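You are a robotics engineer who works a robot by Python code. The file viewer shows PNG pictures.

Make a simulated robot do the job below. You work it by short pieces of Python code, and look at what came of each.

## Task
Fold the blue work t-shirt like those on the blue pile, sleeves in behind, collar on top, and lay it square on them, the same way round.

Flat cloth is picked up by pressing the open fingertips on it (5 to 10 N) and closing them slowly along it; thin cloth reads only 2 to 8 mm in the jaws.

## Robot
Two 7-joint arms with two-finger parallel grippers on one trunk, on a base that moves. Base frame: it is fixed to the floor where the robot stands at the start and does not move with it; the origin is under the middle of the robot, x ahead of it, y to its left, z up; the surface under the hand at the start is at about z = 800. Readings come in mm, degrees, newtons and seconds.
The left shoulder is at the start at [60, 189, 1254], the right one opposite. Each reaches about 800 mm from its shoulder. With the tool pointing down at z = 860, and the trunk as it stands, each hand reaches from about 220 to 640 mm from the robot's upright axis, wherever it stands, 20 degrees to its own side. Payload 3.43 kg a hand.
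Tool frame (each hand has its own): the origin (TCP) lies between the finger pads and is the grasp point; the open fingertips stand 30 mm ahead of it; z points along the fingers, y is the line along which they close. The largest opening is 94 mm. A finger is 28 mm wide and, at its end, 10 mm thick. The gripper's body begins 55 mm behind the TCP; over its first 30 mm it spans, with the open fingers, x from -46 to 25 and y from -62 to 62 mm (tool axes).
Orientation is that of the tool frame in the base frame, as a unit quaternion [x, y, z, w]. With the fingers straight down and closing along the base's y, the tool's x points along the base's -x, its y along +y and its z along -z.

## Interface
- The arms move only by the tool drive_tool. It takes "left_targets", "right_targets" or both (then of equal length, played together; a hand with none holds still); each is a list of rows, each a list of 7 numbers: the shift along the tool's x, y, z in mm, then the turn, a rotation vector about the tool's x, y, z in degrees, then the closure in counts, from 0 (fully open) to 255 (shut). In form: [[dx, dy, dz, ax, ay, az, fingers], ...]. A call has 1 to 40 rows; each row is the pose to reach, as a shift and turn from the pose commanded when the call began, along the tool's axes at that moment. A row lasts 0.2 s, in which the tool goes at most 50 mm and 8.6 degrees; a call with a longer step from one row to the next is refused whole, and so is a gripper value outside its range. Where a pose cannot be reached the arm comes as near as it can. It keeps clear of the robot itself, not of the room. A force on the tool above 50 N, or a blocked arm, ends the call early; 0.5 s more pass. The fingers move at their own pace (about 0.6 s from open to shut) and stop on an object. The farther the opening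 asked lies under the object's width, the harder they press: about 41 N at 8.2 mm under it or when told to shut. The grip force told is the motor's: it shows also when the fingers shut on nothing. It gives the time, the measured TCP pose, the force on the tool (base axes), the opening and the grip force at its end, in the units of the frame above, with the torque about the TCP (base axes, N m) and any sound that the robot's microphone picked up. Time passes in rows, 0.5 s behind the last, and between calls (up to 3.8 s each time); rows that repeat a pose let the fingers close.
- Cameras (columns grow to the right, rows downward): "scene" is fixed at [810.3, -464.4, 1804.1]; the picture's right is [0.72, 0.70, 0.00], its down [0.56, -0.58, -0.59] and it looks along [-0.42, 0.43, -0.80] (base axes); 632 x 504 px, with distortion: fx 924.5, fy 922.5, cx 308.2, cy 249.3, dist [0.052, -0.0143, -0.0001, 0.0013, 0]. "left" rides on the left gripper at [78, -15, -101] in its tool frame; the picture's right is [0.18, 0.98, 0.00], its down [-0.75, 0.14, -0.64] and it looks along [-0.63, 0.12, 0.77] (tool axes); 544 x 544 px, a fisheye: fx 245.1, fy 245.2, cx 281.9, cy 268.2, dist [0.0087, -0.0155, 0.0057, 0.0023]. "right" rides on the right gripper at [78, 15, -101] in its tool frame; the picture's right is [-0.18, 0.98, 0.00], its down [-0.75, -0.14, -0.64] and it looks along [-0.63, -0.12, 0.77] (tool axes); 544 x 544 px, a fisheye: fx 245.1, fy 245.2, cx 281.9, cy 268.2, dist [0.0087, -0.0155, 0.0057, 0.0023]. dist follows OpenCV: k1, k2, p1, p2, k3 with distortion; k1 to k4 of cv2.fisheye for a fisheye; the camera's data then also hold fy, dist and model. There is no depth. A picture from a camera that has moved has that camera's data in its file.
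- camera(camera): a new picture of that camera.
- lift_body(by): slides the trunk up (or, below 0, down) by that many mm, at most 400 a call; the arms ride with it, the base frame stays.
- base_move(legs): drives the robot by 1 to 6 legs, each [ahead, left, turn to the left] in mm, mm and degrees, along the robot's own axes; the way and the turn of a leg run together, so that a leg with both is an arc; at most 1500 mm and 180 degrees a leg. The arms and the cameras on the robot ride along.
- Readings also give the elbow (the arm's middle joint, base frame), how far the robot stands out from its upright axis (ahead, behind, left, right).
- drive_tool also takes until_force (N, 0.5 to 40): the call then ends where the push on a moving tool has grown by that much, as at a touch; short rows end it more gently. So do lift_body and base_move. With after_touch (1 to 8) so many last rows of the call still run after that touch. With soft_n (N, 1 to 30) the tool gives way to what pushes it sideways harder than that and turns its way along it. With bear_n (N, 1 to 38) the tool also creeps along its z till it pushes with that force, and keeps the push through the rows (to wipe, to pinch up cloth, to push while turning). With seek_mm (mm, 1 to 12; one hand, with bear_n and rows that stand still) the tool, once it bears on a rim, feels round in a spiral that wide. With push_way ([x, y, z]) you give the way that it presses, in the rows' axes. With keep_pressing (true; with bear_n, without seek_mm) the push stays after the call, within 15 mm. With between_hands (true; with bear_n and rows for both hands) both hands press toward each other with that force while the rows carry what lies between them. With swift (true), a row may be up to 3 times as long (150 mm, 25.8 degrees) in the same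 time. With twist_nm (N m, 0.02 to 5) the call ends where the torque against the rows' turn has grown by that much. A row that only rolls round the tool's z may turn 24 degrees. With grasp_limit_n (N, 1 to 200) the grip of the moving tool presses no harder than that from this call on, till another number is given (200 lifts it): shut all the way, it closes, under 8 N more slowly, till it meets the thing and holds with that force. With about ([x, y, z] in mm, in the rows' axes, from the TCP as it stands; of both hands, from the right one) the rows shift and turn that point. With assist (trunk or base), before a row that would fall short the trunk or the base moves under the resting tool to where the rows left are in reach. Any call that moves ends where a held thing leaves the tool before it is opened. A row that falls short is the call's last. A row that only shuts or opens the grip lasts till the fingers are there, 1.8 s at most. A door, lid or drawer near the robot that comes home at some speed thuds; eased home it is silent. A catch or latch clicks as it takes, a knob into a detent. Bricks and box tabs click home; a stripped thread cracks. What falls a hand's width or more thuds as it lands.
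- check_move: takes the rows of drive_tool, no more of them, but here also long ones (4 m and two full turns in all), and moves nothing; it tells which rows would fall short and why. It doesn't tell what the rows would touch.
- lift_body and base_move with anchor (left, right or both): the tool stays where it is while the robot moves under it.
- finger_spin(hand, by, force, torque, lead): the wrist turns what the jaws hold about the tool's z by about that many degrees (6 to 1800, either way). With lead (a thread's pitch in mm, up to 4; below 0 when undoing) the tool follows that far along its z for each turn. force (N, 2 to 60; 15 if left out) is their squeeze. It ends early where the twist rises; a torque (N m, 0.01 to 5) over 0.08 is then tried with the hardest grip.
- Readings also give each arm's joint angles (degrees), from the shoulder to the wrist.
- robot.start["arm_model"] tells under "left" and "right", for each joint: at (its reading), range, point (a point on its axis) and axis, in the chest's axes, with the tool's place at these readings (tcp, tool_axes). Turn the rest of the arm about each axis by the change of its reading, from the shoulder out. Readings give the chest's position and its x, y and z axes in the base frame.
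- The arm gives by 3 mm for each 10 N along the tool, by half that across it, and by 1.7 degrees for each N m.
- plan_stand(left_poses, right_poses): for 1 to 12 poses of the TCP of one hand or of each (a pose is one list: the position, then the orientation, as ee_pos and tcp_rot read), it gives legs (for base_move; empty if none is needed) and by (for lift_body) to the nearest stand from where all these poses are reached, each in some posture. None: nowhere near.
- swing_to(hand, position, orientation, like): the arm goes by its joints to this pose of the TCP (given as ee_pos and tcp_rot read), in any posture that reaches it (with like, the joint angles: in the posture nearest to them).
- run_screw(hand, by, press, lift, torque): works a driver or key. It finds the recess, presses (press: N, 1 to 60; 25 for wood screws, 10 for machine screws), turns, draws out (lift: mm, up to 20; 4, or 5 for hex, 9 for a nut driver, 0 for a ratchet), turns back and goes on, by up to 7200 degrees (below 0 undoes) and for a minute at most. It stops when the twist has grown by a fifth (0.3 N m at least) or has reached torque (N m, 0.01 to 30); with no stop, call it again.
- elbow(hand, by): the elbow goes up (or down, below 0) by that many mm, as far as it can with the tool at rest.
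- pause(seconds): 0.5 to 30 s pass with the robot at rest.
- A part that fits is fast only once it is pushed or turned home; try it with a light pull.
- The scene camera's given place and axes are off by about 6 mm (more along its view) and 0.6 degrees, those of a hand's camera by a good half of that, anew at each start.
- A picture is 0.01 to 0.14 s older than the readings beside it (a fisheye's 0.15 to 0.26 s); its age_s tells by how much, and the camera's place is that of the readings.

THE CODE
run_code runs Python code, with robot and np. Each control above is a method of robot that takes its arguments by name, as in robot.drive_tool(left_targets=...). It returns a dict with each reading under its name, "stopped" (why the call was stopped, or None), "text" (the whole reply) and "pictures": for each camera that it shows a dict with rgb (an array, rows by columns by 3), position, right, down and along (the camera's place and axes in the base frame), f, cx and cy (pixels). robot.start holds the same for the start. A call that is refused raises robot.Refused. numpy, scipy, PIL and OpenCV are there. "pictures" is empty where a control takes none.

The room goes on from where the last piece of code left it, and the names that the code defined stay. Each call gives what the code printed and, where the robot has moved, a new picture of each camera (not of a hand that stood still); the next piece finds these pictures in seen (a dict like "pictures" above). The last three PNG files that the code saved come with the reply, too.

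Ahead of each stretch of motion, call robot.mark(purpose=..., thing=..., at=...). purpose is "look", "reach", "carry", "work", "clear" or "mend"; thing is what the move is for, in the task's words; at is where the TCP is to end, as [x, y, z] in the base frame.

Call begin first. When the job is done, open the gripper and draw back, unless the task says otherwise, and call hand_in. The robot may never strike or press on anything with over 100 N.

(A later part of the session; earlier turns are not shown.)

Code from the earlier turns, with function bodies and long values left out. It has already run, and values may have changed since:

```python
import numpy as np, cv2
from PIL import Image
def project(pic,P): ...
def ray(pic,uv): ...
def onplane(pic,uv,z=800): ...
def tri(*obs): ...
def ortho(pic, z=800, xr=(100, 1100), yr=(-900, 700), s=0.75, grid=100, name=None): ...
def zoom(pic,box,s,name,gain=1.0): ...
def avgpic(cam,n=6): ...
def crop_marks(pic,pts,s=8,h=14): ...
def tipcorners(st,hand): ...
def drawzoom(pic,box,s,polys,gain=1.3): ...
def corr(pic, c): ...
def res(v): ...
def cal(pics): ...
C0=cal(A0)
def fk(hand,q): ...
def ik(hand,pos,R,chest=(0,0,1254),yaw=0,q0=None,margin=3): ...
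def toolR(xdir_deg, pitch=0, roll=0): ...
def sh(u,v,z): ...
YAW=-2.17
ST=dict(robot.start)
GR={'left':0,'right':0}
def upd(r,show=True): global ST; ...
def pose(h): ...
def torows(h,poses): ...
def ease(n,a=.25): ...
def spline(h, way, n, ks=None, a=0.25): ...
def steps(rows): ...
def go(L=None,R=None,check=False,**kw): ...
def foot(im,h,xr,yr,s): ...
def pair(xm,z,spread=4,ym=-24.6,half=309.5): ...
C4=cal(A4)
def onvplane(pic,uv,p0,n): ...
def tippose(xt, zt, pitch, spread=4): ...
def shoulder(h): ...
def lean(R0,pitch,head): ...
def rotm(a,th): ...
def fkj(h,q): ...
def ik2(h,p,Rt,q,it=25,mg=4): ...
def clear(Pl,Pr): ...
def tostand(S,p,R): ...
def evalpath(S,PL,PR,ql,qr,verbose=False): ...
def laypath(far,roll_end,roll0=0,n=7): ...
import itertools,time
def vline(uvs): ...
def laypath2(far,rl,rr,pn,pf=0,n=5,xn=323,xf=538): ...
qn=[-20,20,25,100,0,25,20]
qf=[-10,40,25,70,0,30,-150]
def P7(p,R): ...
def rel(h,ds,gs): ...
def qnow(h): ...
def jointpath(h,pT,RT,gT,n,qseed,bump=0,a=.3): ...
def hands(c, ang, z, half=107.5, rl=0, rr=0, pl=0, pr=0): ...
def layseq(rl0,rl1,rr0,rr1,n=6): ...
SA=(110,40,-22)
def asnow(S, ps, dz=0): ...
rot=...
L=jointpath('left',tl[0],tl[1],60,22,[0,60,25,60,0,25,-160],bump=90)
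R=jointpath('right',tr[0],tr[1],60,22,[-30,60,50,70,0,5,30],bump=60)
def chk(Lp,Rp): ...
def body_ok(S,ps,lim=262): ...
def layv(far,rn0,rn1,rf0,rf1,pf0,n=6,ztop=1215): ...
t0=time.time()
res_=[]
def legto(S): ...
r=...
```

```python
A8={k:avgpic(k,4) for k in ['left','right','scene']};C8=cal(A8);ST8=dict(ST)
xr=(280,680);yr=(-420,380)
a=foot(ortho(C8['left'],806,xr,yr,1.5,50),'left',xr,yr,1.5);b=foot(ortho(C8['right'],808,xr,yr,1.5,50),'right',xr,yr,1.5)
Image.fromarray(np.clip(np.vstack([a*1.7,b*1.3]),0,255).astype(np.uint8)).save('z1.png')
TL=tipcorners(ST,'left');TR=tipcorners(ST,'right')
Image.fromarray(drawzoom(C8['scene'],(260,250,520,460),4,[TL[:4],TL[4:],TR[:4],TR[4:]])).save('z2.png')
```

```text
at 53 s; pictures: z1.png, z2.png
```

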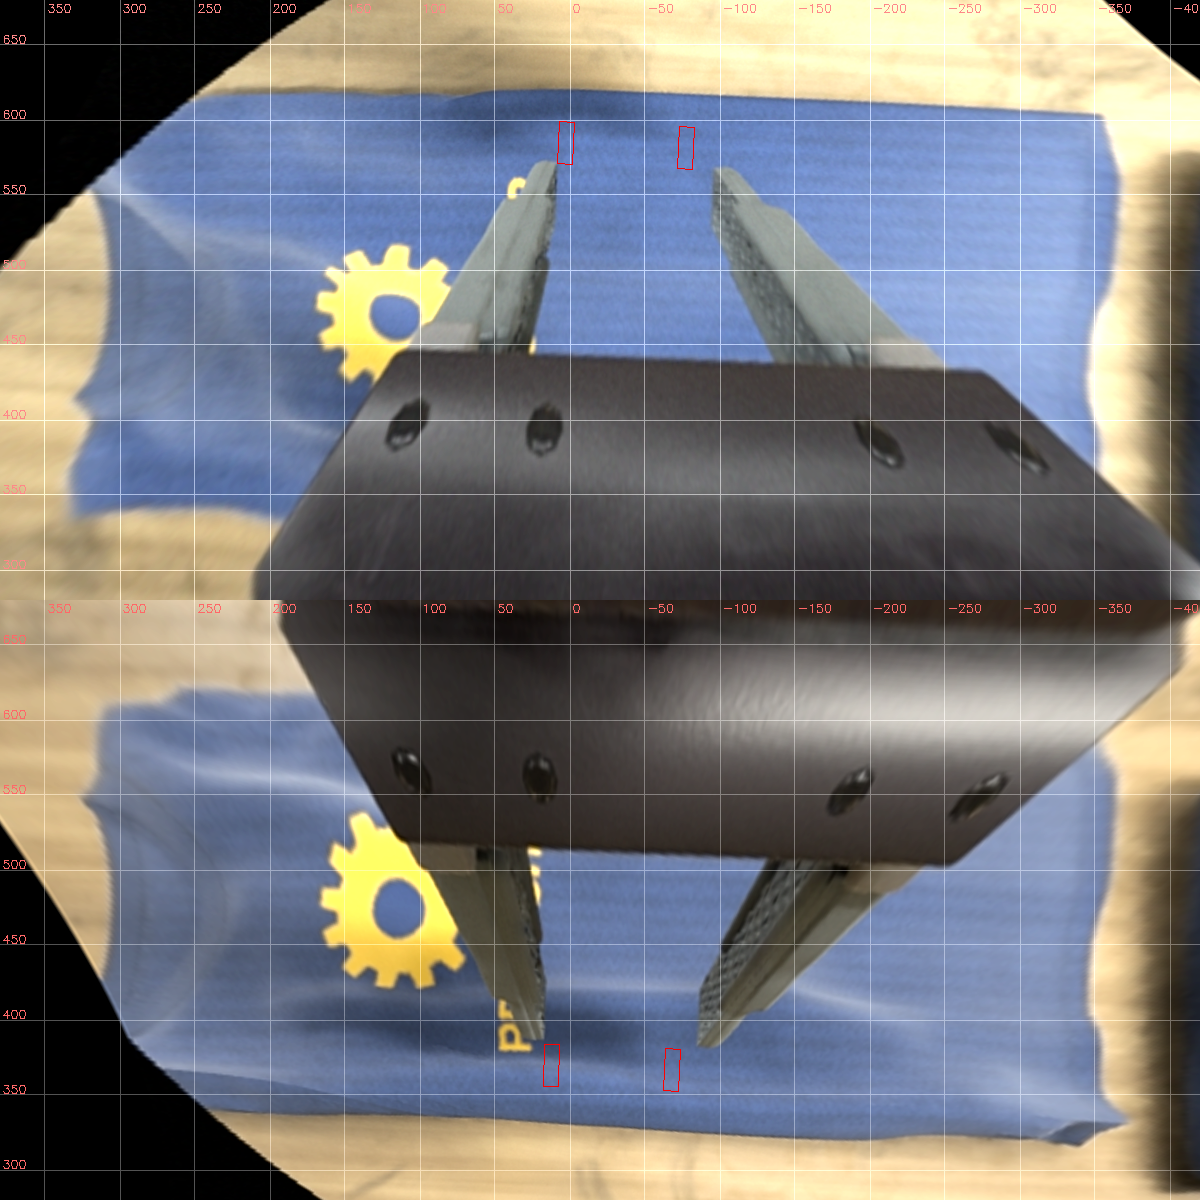

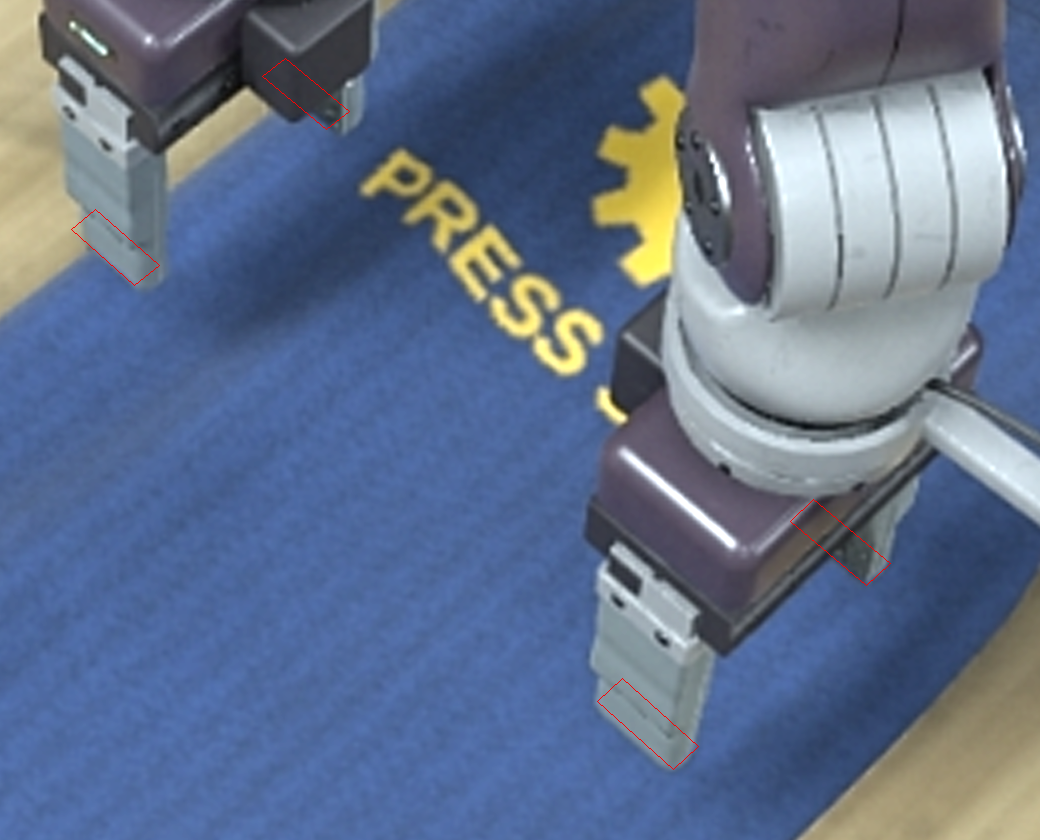

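```python
robot.mark(purpose='reach',thing='blue work t-shirt, pinch the cross fold at both edges',at=[584,-37,834])
pl,Rl=pose('left');pr,Rr=pose('right')
L=spline('left',[(np.array([584.5,-37,845]),toolR(YAW),60)],6,a=.45);R=spline('right',[(np.array([366,-28.7,845]),toolR(180+YAW),60)],6,a=.45)
r=go(L,R)
if r['stopped'] is None:
    rows=[[0,0,z,0,0,0,60] for z in (3,5,6,6,6,6)]
    r=upd(robot.drive_tool(left_targets=rows,right_targets=rows,bear_n=8))
    if min(ST['left_ft_force'][2],ST['right_ft_force'][2])>5:
        rows=[[0,0,0,0,0,0,int(g)] for g in list(np.linspace(60,208,10)[1:])+[255,255]]
        r=upd(robot.drive_tool(left_targets=rows,right_targets=rows,bear_n=8));GR['left']=GR['right']=255
```

```text
{'left_targets': (6, (np.float64(12.5), np.float64(0.1))), 'right_targets': (6, (np.float64(12.2), np.float64(0.0)))}
t 55.0 stopped None base [112.2, 38.4, -22.0] chest [113.3, 41.8, 1414.5]
  left [585.8, -36.7, 843.9] F [-0.2, 0.0, 0.1] open 70.0 g 0.1 q [-11.6, 96.4, 26.5, 32.5, 0.0, 24.4, -148.7]
  right [368.2, -29.1, 844.9] F [0.1, 0.1, 0.5] open 70.4 g 0.2 q [-47.1, 86.0, 31.1, 67.1, 0.7, -4.3, 26.6]
t 56.4 stopped None base [112.2, 38.4, -22.0] chest [111.6, 42.3, 1414.6]
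  left [586.0, -36.9, 834.1] F [-0.9, 1.2, 9.5] open 70.0 g 0.2 q [-11.6, 100.9, 23.4, 29.6, -0.1, 26.2, -148.7]
  right [367.5, -28.9, 833.5] F [0.2, -0.4, 7.4] open 70.4 g 0.0 q [-47.1, 88.8, 30.1, 64.6, 1.0, -3.5, 26.3]
t 61.1 stopped None base [112.2, 38.4, -22.0] chest [111.6, 42.5, 1414.6]
  left [586.7, -37.3, 834.1] F [-1.4, -0.2, 8.0] open 9.5 g 41.0 q [-11.6, 101.2, 22.9, 29.4, 0.1, 26.7, -148.7]
  right [368.6, -28.5, 834.0] F [-0.5, 1.5, 7.7] open 7.8 g 27.0 q [-46.9, 88.9, 29.7, 64.5, -2.3, -2.9, 29.5]
at 61 s; pictures: scene, right, left
```

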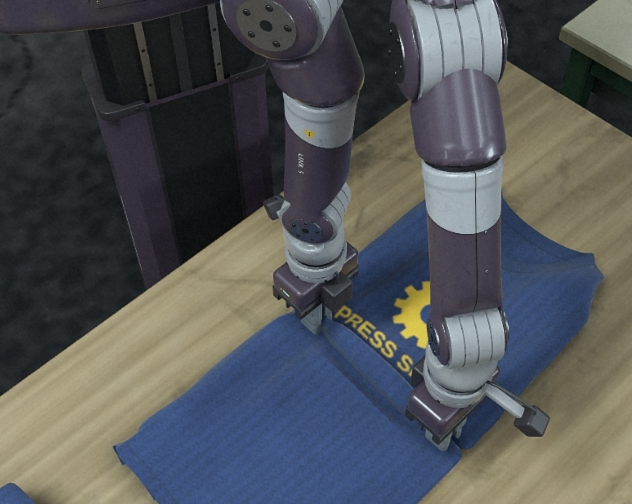

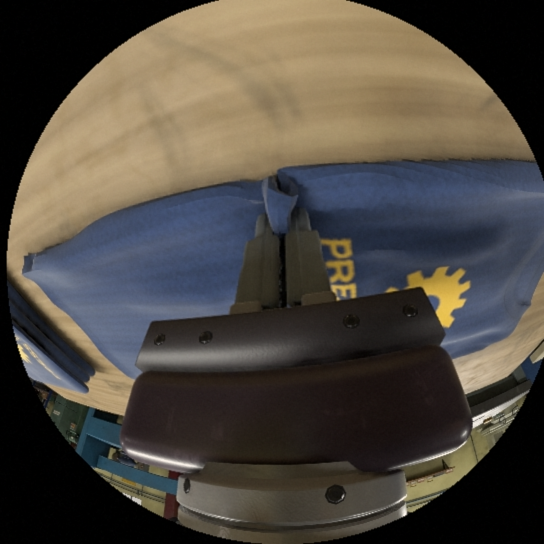

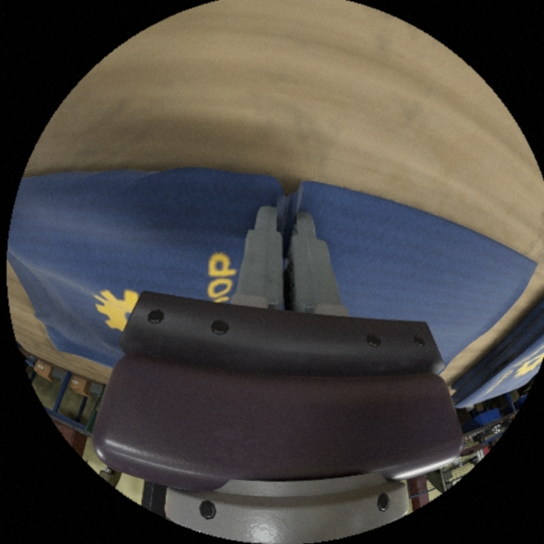

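```python
CEN=(477.5,-33)
def lifted(z,c=CEN,half=110.5): return hands(c,YAW,z,half)
w=lifted(940)
L=spline('left',[w[0]],13,a=.4);R=spline('right',[w[1]],13,a=.4)
r=go(L,R,check=True)
if 'every row' in r['text']:
    robot.mark(purpose='work',thing='blue work t-shirt, lift by the middle so it folds in half',at=list(map(float,w[0][0])))
    r=go(L,R)
```

```text
{'left_targets': (13, (np.float64(14.6), np.float64(0.0))), 'right_targets': (13, (np.float64(14.6), np.float64(0.0)))}
every row is in reach
{'left_targets': (13, (np.float64(14.6), np.float64(0.0))), 'right_targets': (13, (np.float64(14.6), np.float64(0.0)))}
t 65.7 stopped None base [112.2, 38.4, -22.0] chest [113.5, 41.8, 1414.2]
  left [587.2, -36.6, 966.4] F [-0.7, 0.0, -0.9] open 9.5 g 40.8 q [-11.4, 64.1, 39.6, 55.4, 0.1, 21.0, -148.9]
  right [365.5, -29.8, 967.6] F [0.5, -0.2, -0.4] open 7.8 g 26.7 q [-47.3, 58.6, 37.5, 90.1, 0.8, -6.6, 26.5]
at 66 s; pictures: scene, right, left
```

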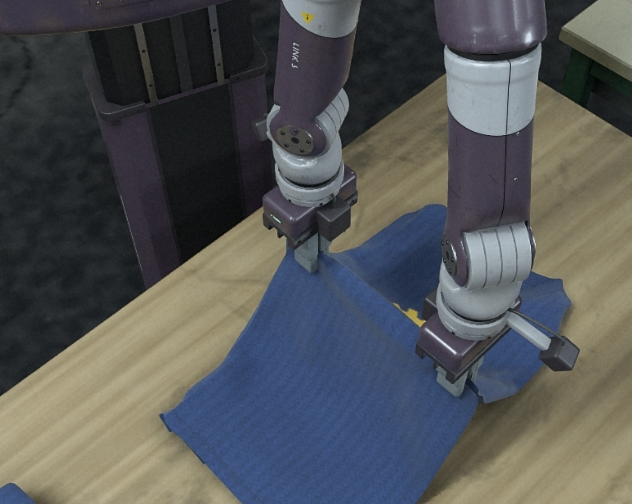

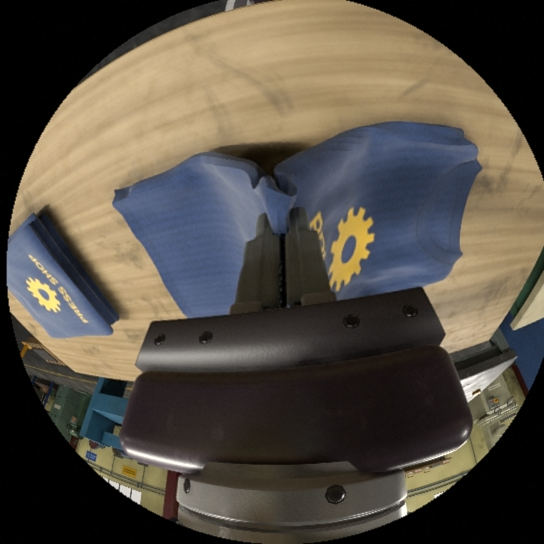

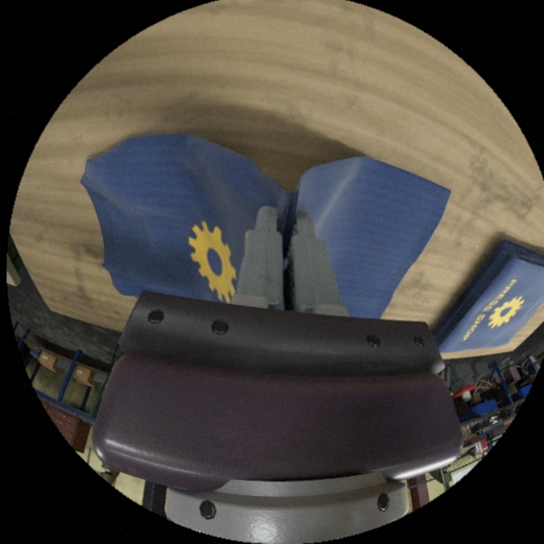

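```python
w1=lifted(1090);w2=lifted(1205,(470,-33))
L=spline('left',[w1[0],w2[0]],22,[0,.56,1],a=.35);R=spline('right',[w1[1],w2[1]],22,[0,.56,1],a=.35)
r=go(L,R,check=True)
if 'every row' in r['text']:
    robot.mark(purpose='work',thing='blue work t-shirt, lift until both halves hang',at=list(map(float,w2[0][0])))
    r=go(L,R)
```

```text
{'left_targets': (22, (np.float64(16.5), np.float64(0.0))), 'right_targets': (22, (np.float64(16.4), np.float64(0.0)))}
right hand would fall short: row 15, 16, 17, 18, 19, 20, 21, 22 (row 15: the arm would meet the robot's body; short by 15.0 mm and 0.0 degrees; another posture of the arm reaches the last pose; with assist the robot looks for a place from which the rows are in reach)
at 66 s; pictures: scene
```

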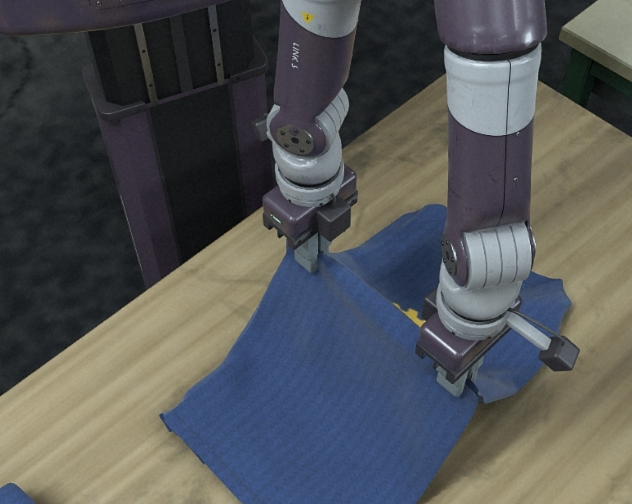

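```python
for cx in (486,494,502):
    w1=lifted(1090,((477.5+cx)/2+2,-33));w2=lifted(1205,(cx,-33.5))
    L=spline('left',[w1[0],w2[0]],22,[0,.56,1],a=.35);R=spline('right',[w1[1],w2[1]],22,[0,.56,1],a=.35)
    t=chk(L,R);print(cx,t)
    if t=='OK':break
if t=='OK':
    robot.mark(purpose='work',thing='blue work t-shirt, lift until both halves hang',at=list(map(float,w2[0][0])))
    r=go(L,R)
```

```text
486 OK
{'left_targets': (22, (np.float64(16.5), np.float64(0.0))), 'right_targets': (22, (np.float64(16.4), np.float64(0.0)))}
t 70.4 stopped None base [112.2, 38.4, -22.0] chest [112.6, 41.9, 1414.4]
  left [593.7, -37.8, 1235.3] F [-0.3, 0.1, -0.9] open 9.5 g 41.1 q [-11.4, 22.9, 34.9, 79.5, -0.7, 42.6, -147.9]
  right [375.0, -28.4, 1235.5] F [0.1, 0.0, -0.7] open 7.8 g 26.6 q [-46.8, 13.7, 24.0, 117.9, -0.5, 24.4, 27.2]
at 70 s; pictures: scene, right, left
```

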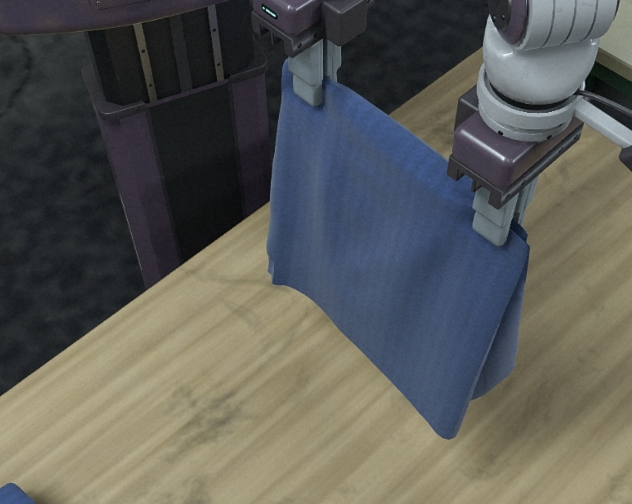

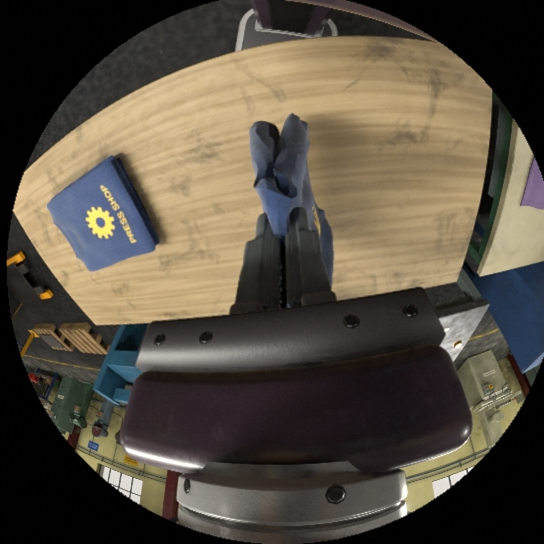

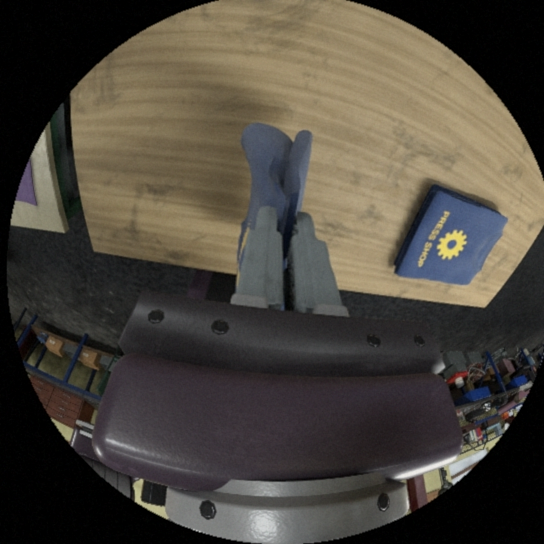

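```python
A9={k:avgpic(k,5) for k in ['left','right','scene']};C9=cal(A9);ST9=dict(ST)
print('hem far',tri((C9['scene'],(450,438)),(C9['left'],(305,131))))
print('hem near',tri((C9['scene'],(275,284)),(C9['right'],(262,122))))
def gearc(pic,uv,r):
    im=pic['rgb'].astype(float);m=(im[...,0]-im[...,2]>0)&(im[...,0]>110)
    yy,xx=np.mgrid[:im.shape[0],:im.shape[1]];d=np.hypot(xx-uv[0],yy-uv[1])<r
    w=np.clip(im[...,2]-im[...,0],0,None)*d;return (xx*w).sum()/w.sum(),(yy*w).sum()/w.sum()
g=[(C9['left'],gearc(C9['left'],(452.5,244),6)),(C9['right'],gearc(C9['right'],(100.5,222.5),6)),(C4['right'],gearc(C4['right'],(200.5,64),9)),(C0['right'],gearc(C0['right'],(101.5,275),8))]
print([np.round(x[1],1) for x in g],tri(*g))
xr=(230,630);yr=(-830,-350)
ims=[ortho(p,845,xr,yr,1.4,50) for p in (C9['left'],C9['right'],C4['right'],C0['right'])]
Image.fromarray(np.clip(np.vstack([np.hstack([ims[0]*1.4,ims[1]*1.1]),np.hstack([ims[2]*1.,ims[3]*1.])]),0,255).astype(np.uint8)).save('z1.png')
a=zoom(A9['right'],(225,100,345,260),5,'z3.png',1.6);b=zoom(A9['left'],(220,100,340,260),5,'z3.png',2.0)
Image.fromarray(np.hstack([a,b])).save('z2.png')
```

```text
hem far (array([620.4, -77.1, 902.2]), array([4., 4.]))
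hem near (array([336.5, -57.4, 883.2]), array([1.4, 1.4]))
[array([450.2, 243.1]), array([100.6, 221.7]), array([200.4,  63.4]), array([101.4, 274.7])] (array([ 431.6, -556.9,  840.4]), array([3. , 2.2, 2.1, 2.2]))
at 72 s; pictures: z1.png, z3.png, z2.png
```

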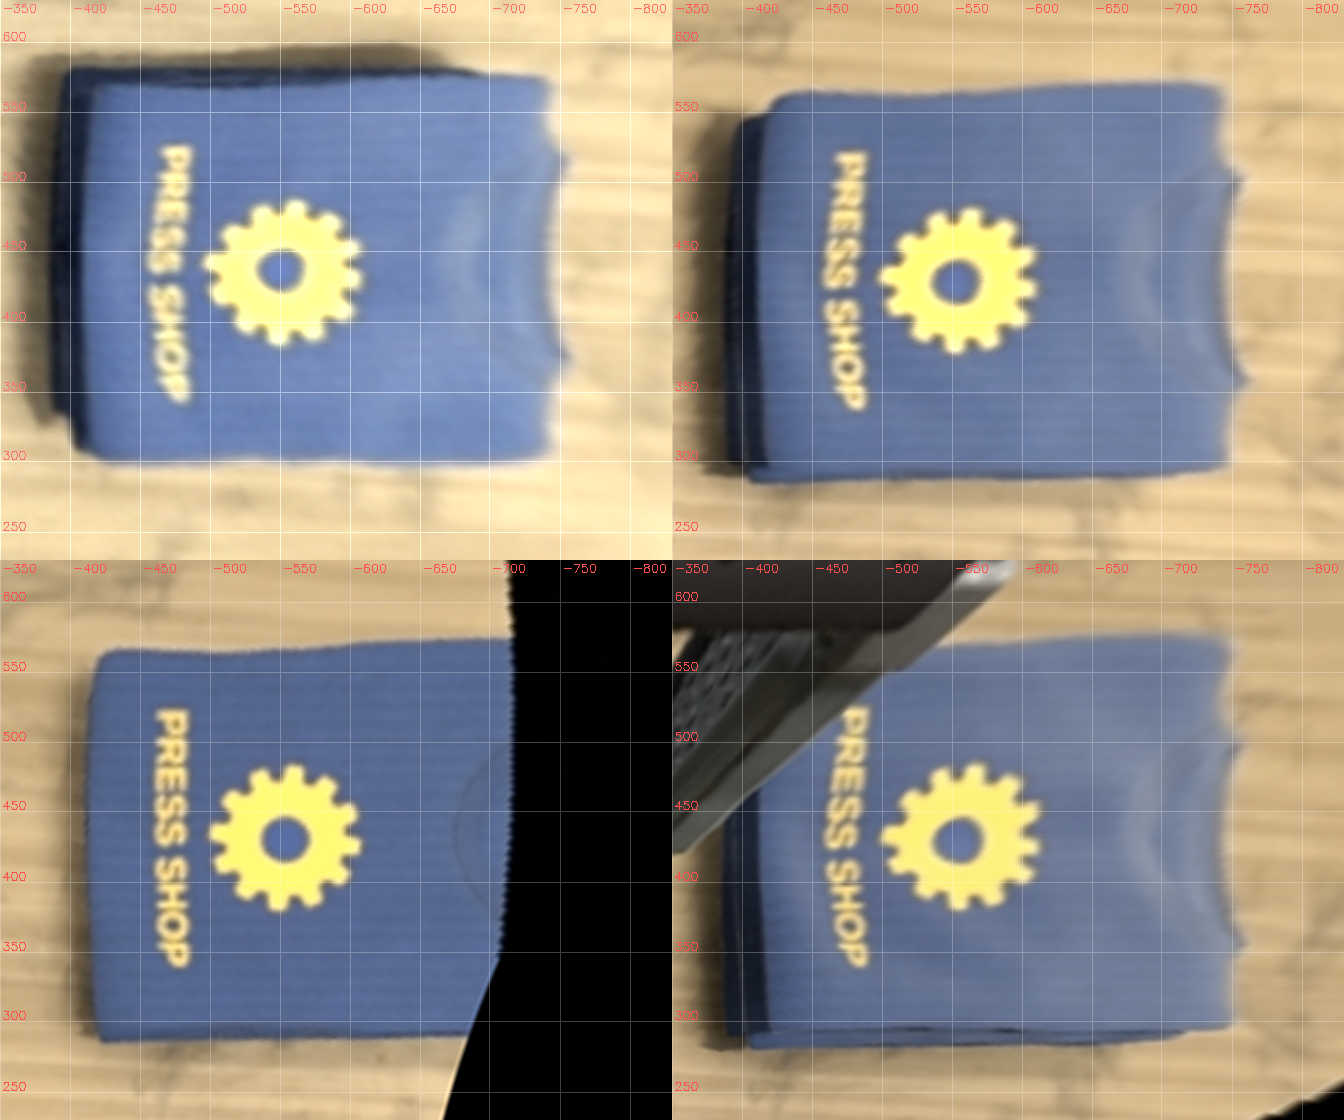

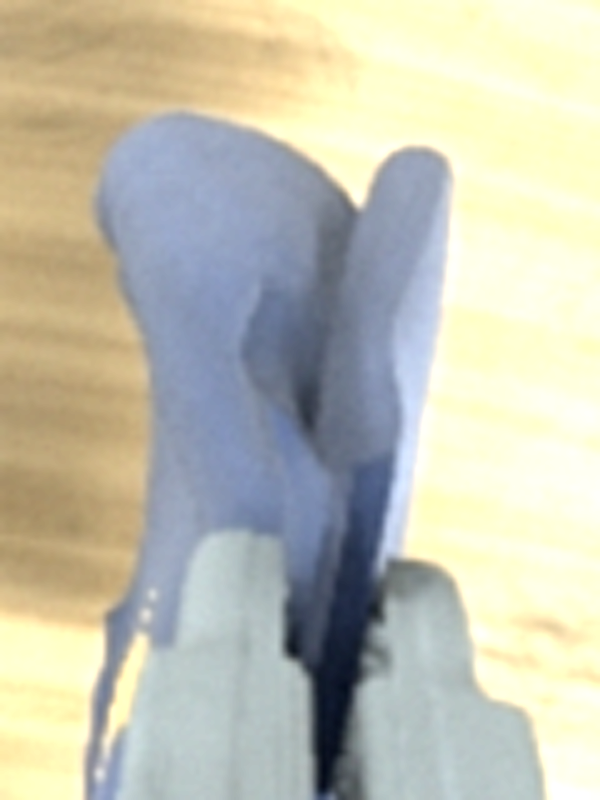

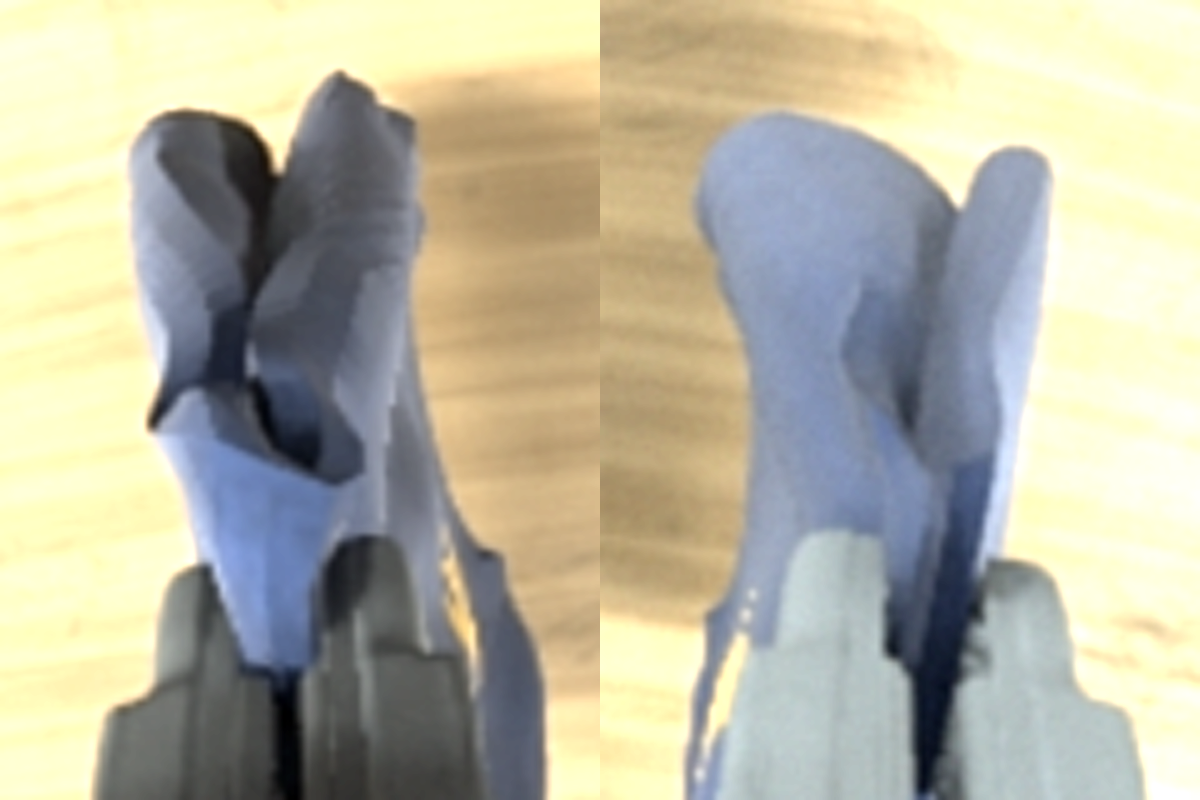

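```python
HALF=109.5;PX=430.5
def lp(y,z,rn,rf,pf=0,x=None):
    return hands((PX-(y+580)*0.0175 if x is None else x,y),181,z,HALF,rl=rn,rr=rf,pr=pf)
st1=[lp(-795,1222,20,0),lp(-795,1160,20,0),lp(-750,1125,20,0),lp(-690,1095,20,0)]
def st2f(rn,rf,pf): return [lp(-690,1095,20,0),lp(-620,1035,22,rf*.1,pf*.2),lp(-540,955,rn*.9,rf*.45,pf*.6),lp(-480,897,rn,rf*.85,pf),lp(-443,868,rn,rf,pf),lp(-410,890,rn,rf,pf)]
t0=time.time();r1=[];r2=[]
for xb,yb,yaw in itertools.product((0,30,60),(-660,-690,-720,-750),(0,8,16,24)):
    S=(xb,yb,yaw,1415);b=body_ok(S,[s[0] for s in st1])
    if b<182:continue
    e,c=evalpath(S,[s[0] for s in st1],[s[1] for s in st1],qn,qf);r1.append((float(3*e+max(0,175-c)),float(e),c,b,S))
for b in sorted(r1)[:8]:print(b)
for xb,yb,yaw,cz,ln in itertools.product((30,70,110,150),(-540,-580,-620,-660),(0,12,24),(1415,1330),[(35,20,0),(35,20,10)]):
    S=(xb,yb,yaw,cz);p=st2f(*ln);b=body_ok(S,[s[0] for s in p])
    if b<175:continue
    e,c=evalpath(S,[s[0] for s in p],[s[1] for s in p],qn,qf);r2.append((float(3*e+max(0,165-c)),float(e),c,b,S,ln))
for b in sorted(r2)[:12]:print(b)
print(time.time()-t0)
```

```text
(0.30000000000000004, 0.1, 184, 222, (0, -750, 24, 1415))
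(0.6000000000000001, 0.2, 176, 198, (30, -720, 0, 1415))
(0.6000000000000001, 0.2, 179, 198, (30, -720, 8, 1415))
(0.6000000000000001, 0.2, 181, 228, (0, -750, 8, 1415))
(0.6000000000000001, 0.2, 184, 226, (0, -750, 16, 1415))
(0.6000000000000001, 0.2, 186, 191, (30, -750, 24, 1415))
(0.6000000000000001, 0.2, 186, 198, (30, -750, 8, 1415))
(0.6000000000000001, 0.2, 188, 195, (30, -750, 16, 1415))
(1.5, 0.5, 174, 1000000000, (150, -620, 24, 1415), (35, 20, 10))
(17.2, 0.4, 149, 1000000000, (150, -580, 12, 1415), (35, 20, 10))
(23.9, 0.3, 142, 1000000000, (150, -580, 24, 1415), (35, 20, 0))
(23.9, 0.3, 142, 1000000000, (150, -580, 24, 1415), (35, 20, 10))
(28.799999999999997, 9.6, 179, 1000000000, (110, -620, 24, 1415), (35, 20, 10))
(31.0, 3.0, 143, 1000000000, (70, -580, 24, 1415), (35, 20, 10))
(37.8, 3.6, 138, 1000000000, (110, -540, 12, 1415), (35, 20, 10))
(40.400000000000006, 10.8, 157, 1000000000, (110, -580, 12, 1415), (35, 20, 10))
(41.400000000000006, 13.8, 178, 1000000000, (150, -620, 24, 1415), (35, 20, 0))
(41.7, 6.9, 144, 1000000000, (110, -580, 24, 1415), (35, 20, 0))
(46.2, 15.4, 166, 1000000000, (150, -580, 12, 1415), (35, 20, 0))
(48.3, 7.1, 138, 1000000000, (70, -540, 12, 1415), (35, 20, 10))
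2.354236602783203
at 72 s; pictures: none, as the robot has not moved
```

```python
for uv in [(489,308),]:print('table corner',onplane(C9['left'],uv,799).round())
SB1=(25,-712,16);SB2=(150,-595,20)
def rotpath(n):
    b=ST['robot x, y, heading'];Rs=rotm([0,0,1],np.radians(b[2]-SB1[2]))
    cT=(Rs@(np.array([434.3,-795,0])-[SB1[0],SB1[1],0]))[:2]+b[:2];aT=181+b[2]-SB1[2]
    pl,_=pose('left');pr,_=pose('right');c0=((pl+pr)/2)[:2];z0=(pl[2]+pr[2])/2-30
    out=[]
    for s in ease(n,.25):
        sm=lambda t:(lambda u:u*u*(3-2*u))(np.clip(t,0,1))
        out.append(hands(c0+(cT-c0)*s**1.3,YAW+(aT-YAW)*s,z0+(1222-z0)*sm(s/.6),HALF,rl=20*sm((s-.5)/.5)))
    return [o[0] for o in out],[o[1] for o in out]
L,R=rotpath(34);r=go(L,R,check=True)
p2=st2f(35,20,10)
print(chk(L[1::2]+asnow(SB1,[s[0] for s in st1])+asnow(SB2,[s[0] for s in p2]),R[1::2]+asnow(SB1,[s[1] for s in st1])+asnow(SB2,[s[1] for s in p2])))
print(legto(SB1),L[-1][0],R[-1][0])
```

```text
table corner [  143. -1103.   799.]
{'left_targets': (34, (np.float64(19.0), np.float64(5.6))), 'right_targets': (34, (np.float64(16.0), np.float64(5.2)))}
every row is in reach
left row 22, 23, 24, 25 (row 22: the arm would meet the robot's body; short by 138.0 mm and 3.0 | right row 25 (row 25: the arm would meet the other arm; short by 75.0 mm and 9.0
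[-48.695175713176305, -767.9326411683985, 38.0] [ 302.35729646 -204.90190642 1250.19077862] [ 471.08348735 -344.89387944 1252.        ]
at 72 s; pictures: scene
```

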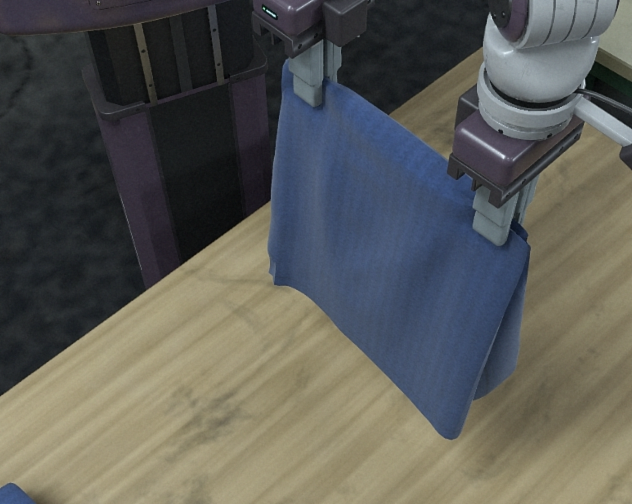

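```python
def full(rn,rf,pf): return st1+[lp(-620,1035,22,rf*.05,pf*.3),lp(-575,990,rn*.8,rf*.2,pf*.5),lp(-530,945,rn*.9,rf*.5,pf*.7),lp(-480,897,rn,rf*.85,pf),lp(-443,868,rn,rf,pf),lp(-410,890,rn,rf,pf)]
Ls=L[3::4]+[L[-1]];Rs_=R[3::4]+[R[-1]]
t0=time.time()
for S1 in [(25,-712,16),(25,-690,20)]:
    p=full(35,20,10)
    print(S1,len(Ls),chk(Ls+asnow(S1,[s[0] for s in p]),Rs_+asnow(S1,[s[1] for s in p])))
S1=(25,-712,16)
for k,S2 in [(4,(90,-590,20)),(4,(110,-580,16)),(5,(110,-590,20)),(5,(130,-600,20)),(6,(130,-600,20)),(6,(150,-600,20)),(5,(80,-580,24))]:
    print(k,S2,chk(Ls+asnow(S1,[s[0] for s in p[:k+1]])+asnow(S2,[s[0] for s in p[k:]]),Rs_+asnow(S1,[s[1] for s in p[:k+1]])+asnow(S2,[s[1] for s in p[k:]])))
print(time.time()-t0)
```

```text
(25, -712, 16) 9 right row 17, 18, 19 (row 17: joint 6 at its end (1 is at the shoulder); short by 73.0 mm and 9.0
(25, -690, 20) 9 left row 11, 12 (row 11: the arm would meet the robot's body; short by 15.0 mm and 0.0 | right row 17, 18, 19 (row 17: joint 6 at its end (1 is at the shoulder); short by 43.0 mm and 6.0
4 (90, -590, 20) right row 20 (row 20: joint 6 at its end (1 is at the shoulder); short by 10.0 mm and 0.0
4 (110, -580, 16) OK
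5 (110, -590, 20) OK
5 (130, -600, 20) OK
6 (130, -600, 20) OK
6 (150, -600, 20) OK
5 (80, -580, 24) OK
10.699267148971558
at 72 s; pictures: scene
```

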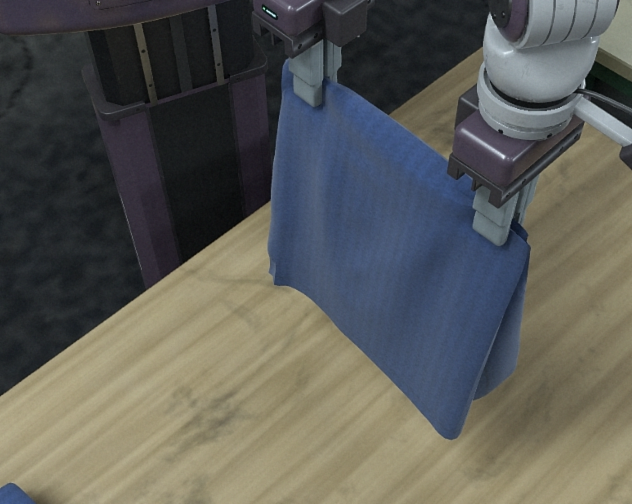

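```python
robot.mark(purpose='carry',thing='folded t-shirt, turn it the same way round as the blue pile',at=list(map(float,R[-1][0])))
r=go(L,R)
```

```text
{'left_targets': (34, (np.float64(19.0), np.float64(5.6))), 'right_targets': (34, (np.float64(16.0), np.float64(5.2)))}
t 78.8 stopped None base [112.2, 38.4, -22.0] chest [112.1, 39.8, 1414.3]
  left [302.8, -207.2, 1250.4] F [0.9, -0.6, -0.6] open 7.1 g 33.5 q [-50.7, 11.9, 37.6, 95.8, 37.2, 27.2, 3.6]
  right [469.9, -346.4, 1251.1] F [-1.2, 1.0, -0.8] open 7.5 g 26.7 q [4.8, 29.2, 16.2, 93.8, 0.2, 40.4, -169.8]
at 79 s; pictures: scene, right, left
```

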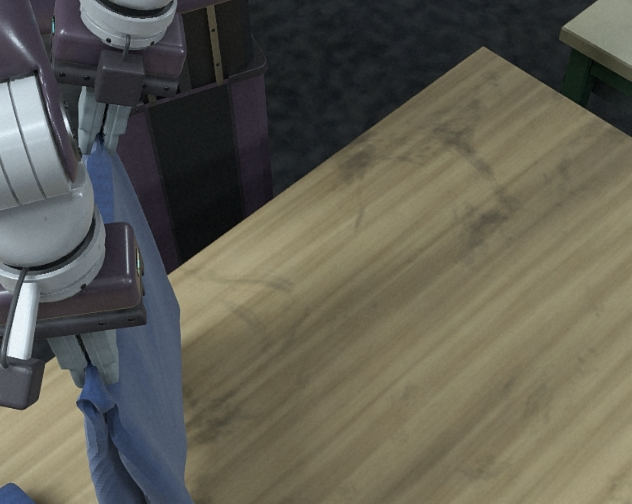

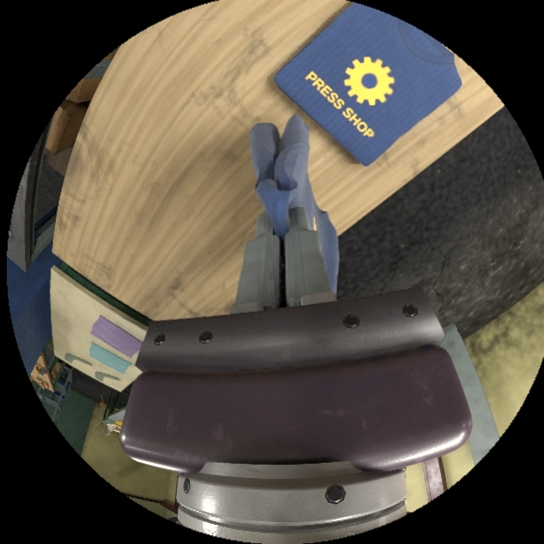

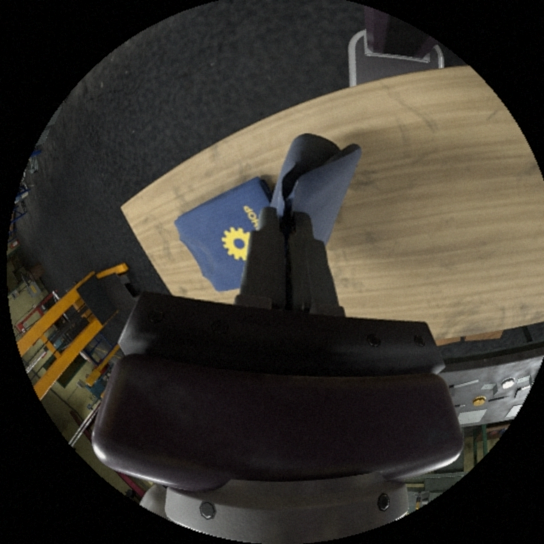

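```python
A10={k:avgpic(k,5) for k in ['left','right','scene']};C10=cal(A10);ST10=dict(ST)
a=zoom(A10['right'],(225,100,365,280),5,'z1.png',1.5);b=zoom(A10['left'],(235,110,375,290),5,'z1.png',3.0)
Image.fromarray(np.hstack([a,b])).save('z1.png')
zoom(A10['scene'],(40,100,220,504),3,'z2.png',1.5)
im=ortho(C10['right'],840,(230,630),(-830,-350),2,50);Image.fromarray(im).save('z3.png')
```

```text
at 79 s; pictures: z1.png, z2.png, z3.png
```

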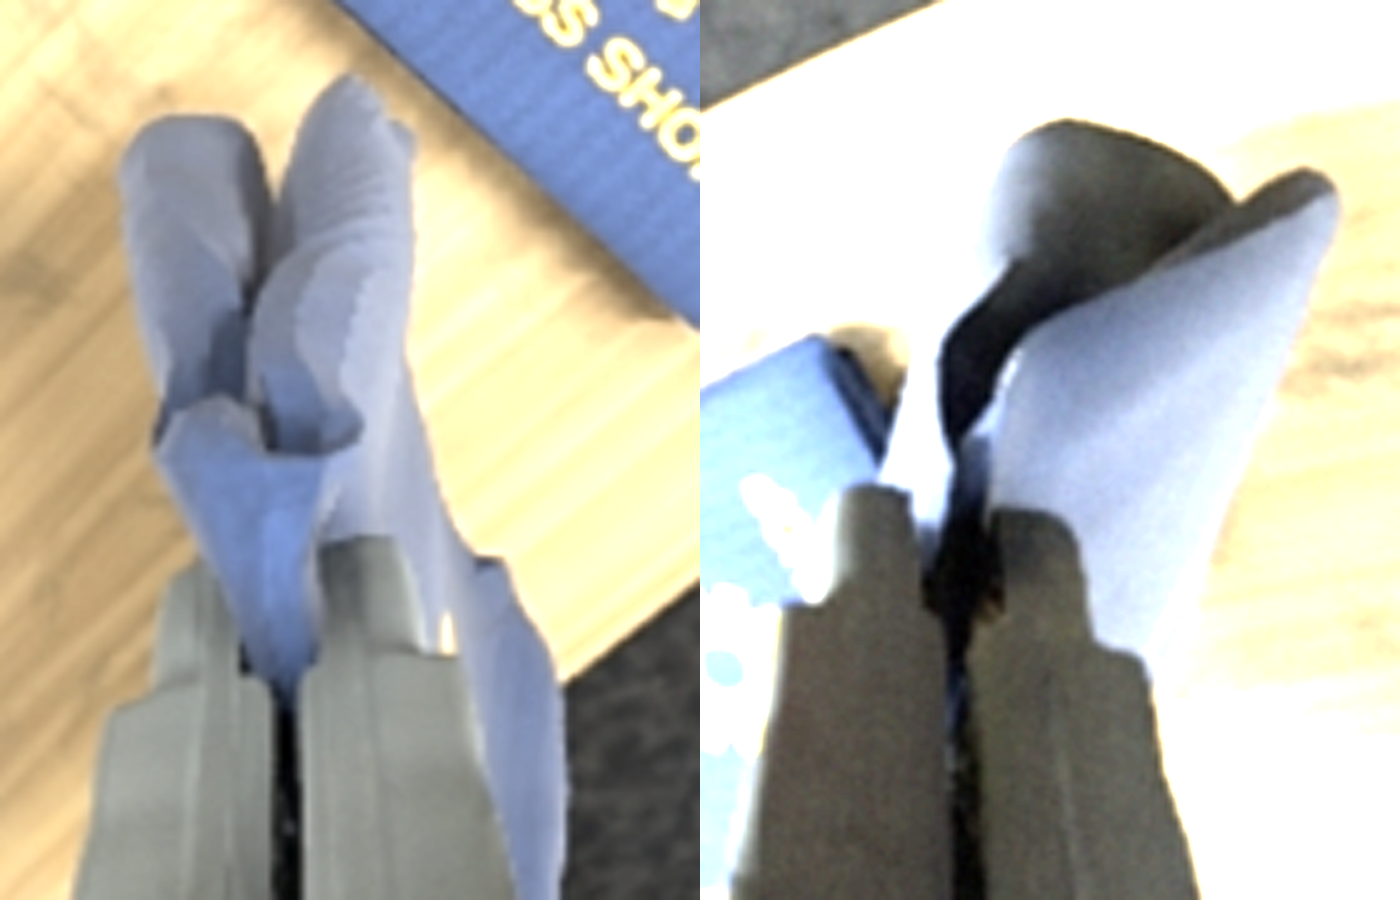

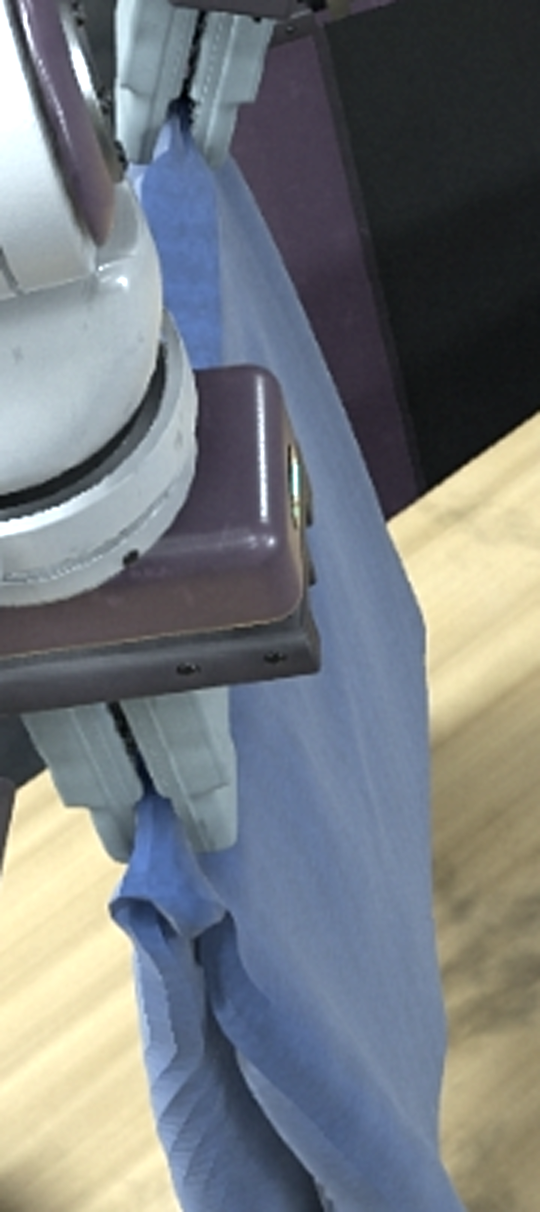

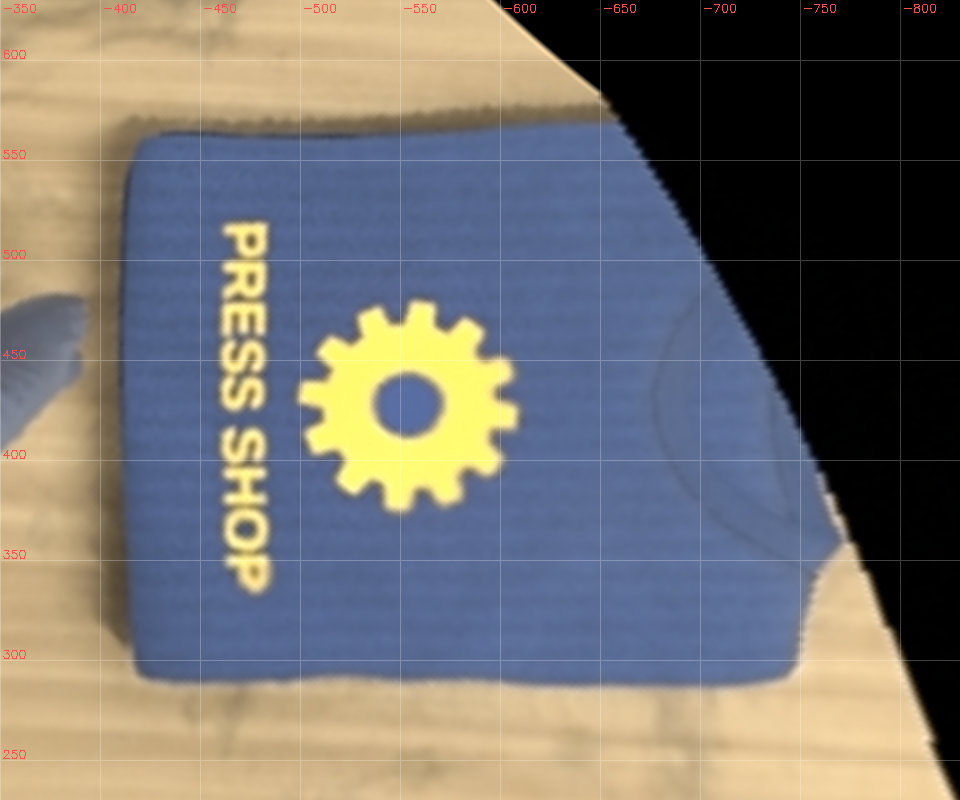

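```python
robot.mark(purpose='carry',thing='folded t-shirt to the blue pile',at=[543,-793,1252])
print(legto(SB1))
r=upd(robot.base_move(legs=[legto(SB1)]))
print([l for l in r['text'].split('\n') if not l.startswith(('left_','right_'))])
```

```text
[-48.695175713176305, -767.9326411683985, 38.0]
t 84.0 stopped None base [15.4, -717.3, 15.0] chest [18.6, -713.7, 1414.4]
  left [320.1, -794.8, 1251.2] F [1.3, 0.2, -0.6] open 7.1 g 33.4 q [-50.7, 11.8, 37.6, 95.9, 37.3, 27.2, 3.5]
  right [537.5, -804.2, 1251.7] F [-1.7, 0.0, -0.7] open 7.5 g 26.7 q [4.7, 29.2, 16.2, 93.8, 0.1, 40.5, -169.7]
['clock: 84.0', 'trunk travel left (down, up): [-987.0, 3.0]', 'robot x, y, heading: [15.4, -717.3, 15.0]', 'stands out: [580.0, 250.0, 280.0, 280.0]', 'chest position: [18.6, -713.7, 1414.4]', 'chest axes: [[0.9652, 0.2614, -0.0017], [-0.2614, 0.9652, -0.0002], [0.0016, 0.0006, 1.0]]']
at 84 s; pictures: scene, right, left
```

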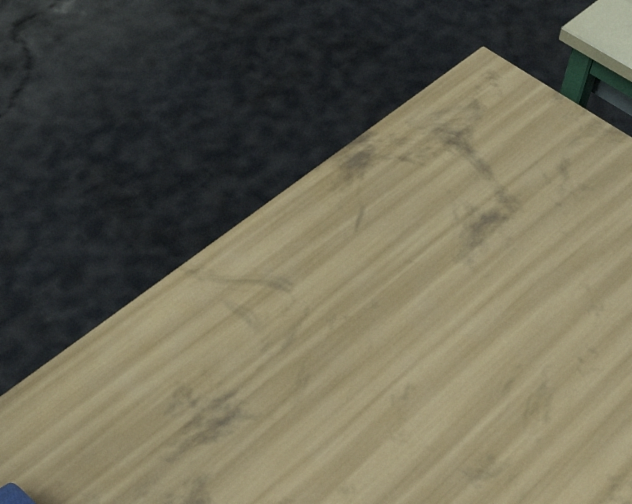

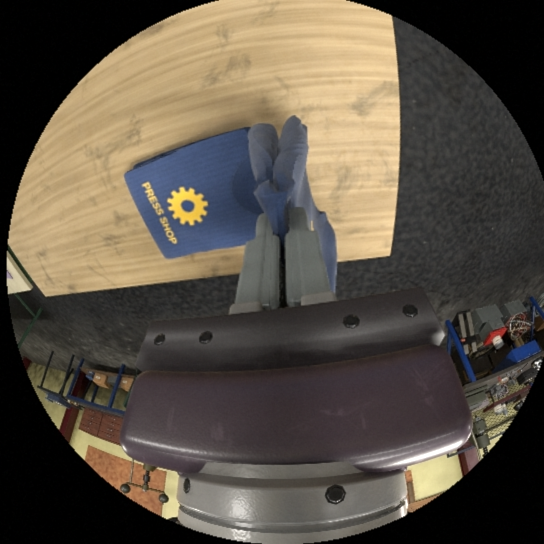

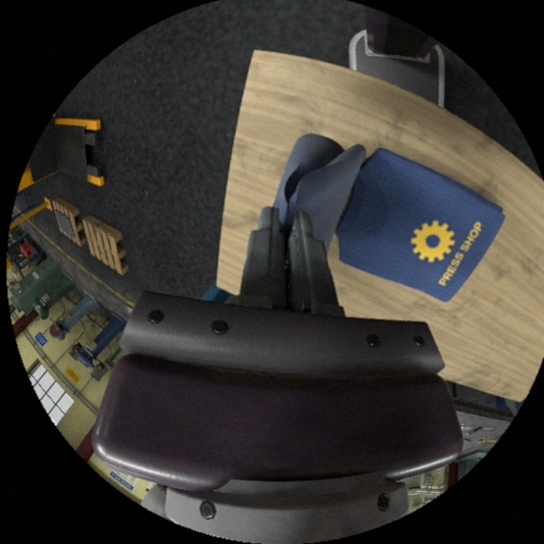

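```python
A11={k:avgpic(k,5) for k in ['left','right']};C11=cal(A11);ST11=dict(ST)
xr=(230,630);yr=(-900,-350)
ims=[ortho(p,840,xr,yr,1.6,50) for p in (C11['left'],C11['right'])]
Image.fromarray(np.clip(np.vstack([ims[0]*1.5,ims[1]*1.1]),0,255).astype(np.uint8)).save('z1.png')
g=[(C11['left'],gearc(C11['left'],(432.5,241.5),8)),(C11['right'],gearc(C11['right'],(187.5,206),8))];print(tri(*g))
print('hem corner left cam',[onplane(C11['left'],(362,146),z).round() for z in (900,920,940)])
print('hem corner right cam',[onplane(C11['right'],(262,124),z).round() for z in (900,920,940)])
print('collar half left cam',[onplane(C11['left'],(303,135),z).round() for z in (900,950)],'right',[onplane(C11['right'],(294,116),z).round() for z in (900,950)])
```

```text
(array([ 429.6, -556.9,  848.5]), array([1.6, 1.6]))
hem corner left cam [array([ 293., -777.,  900.]), array([ 291., -777.,  920.]), array([ 289., -777.,  940.])]
hem corner right cam [array([ 572., -775.,  900.]), array([ 574., -777.,  920.]), array([ 576., -779.,  940.])]
collar half left cam [array([ 306., -883.,  900.]), array([ 299., -871.,  950.])] right [array([ 576., -833.,  900.]), array([ 580., -832.,  950.])]
at 86 s; pictures: z1.png
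```

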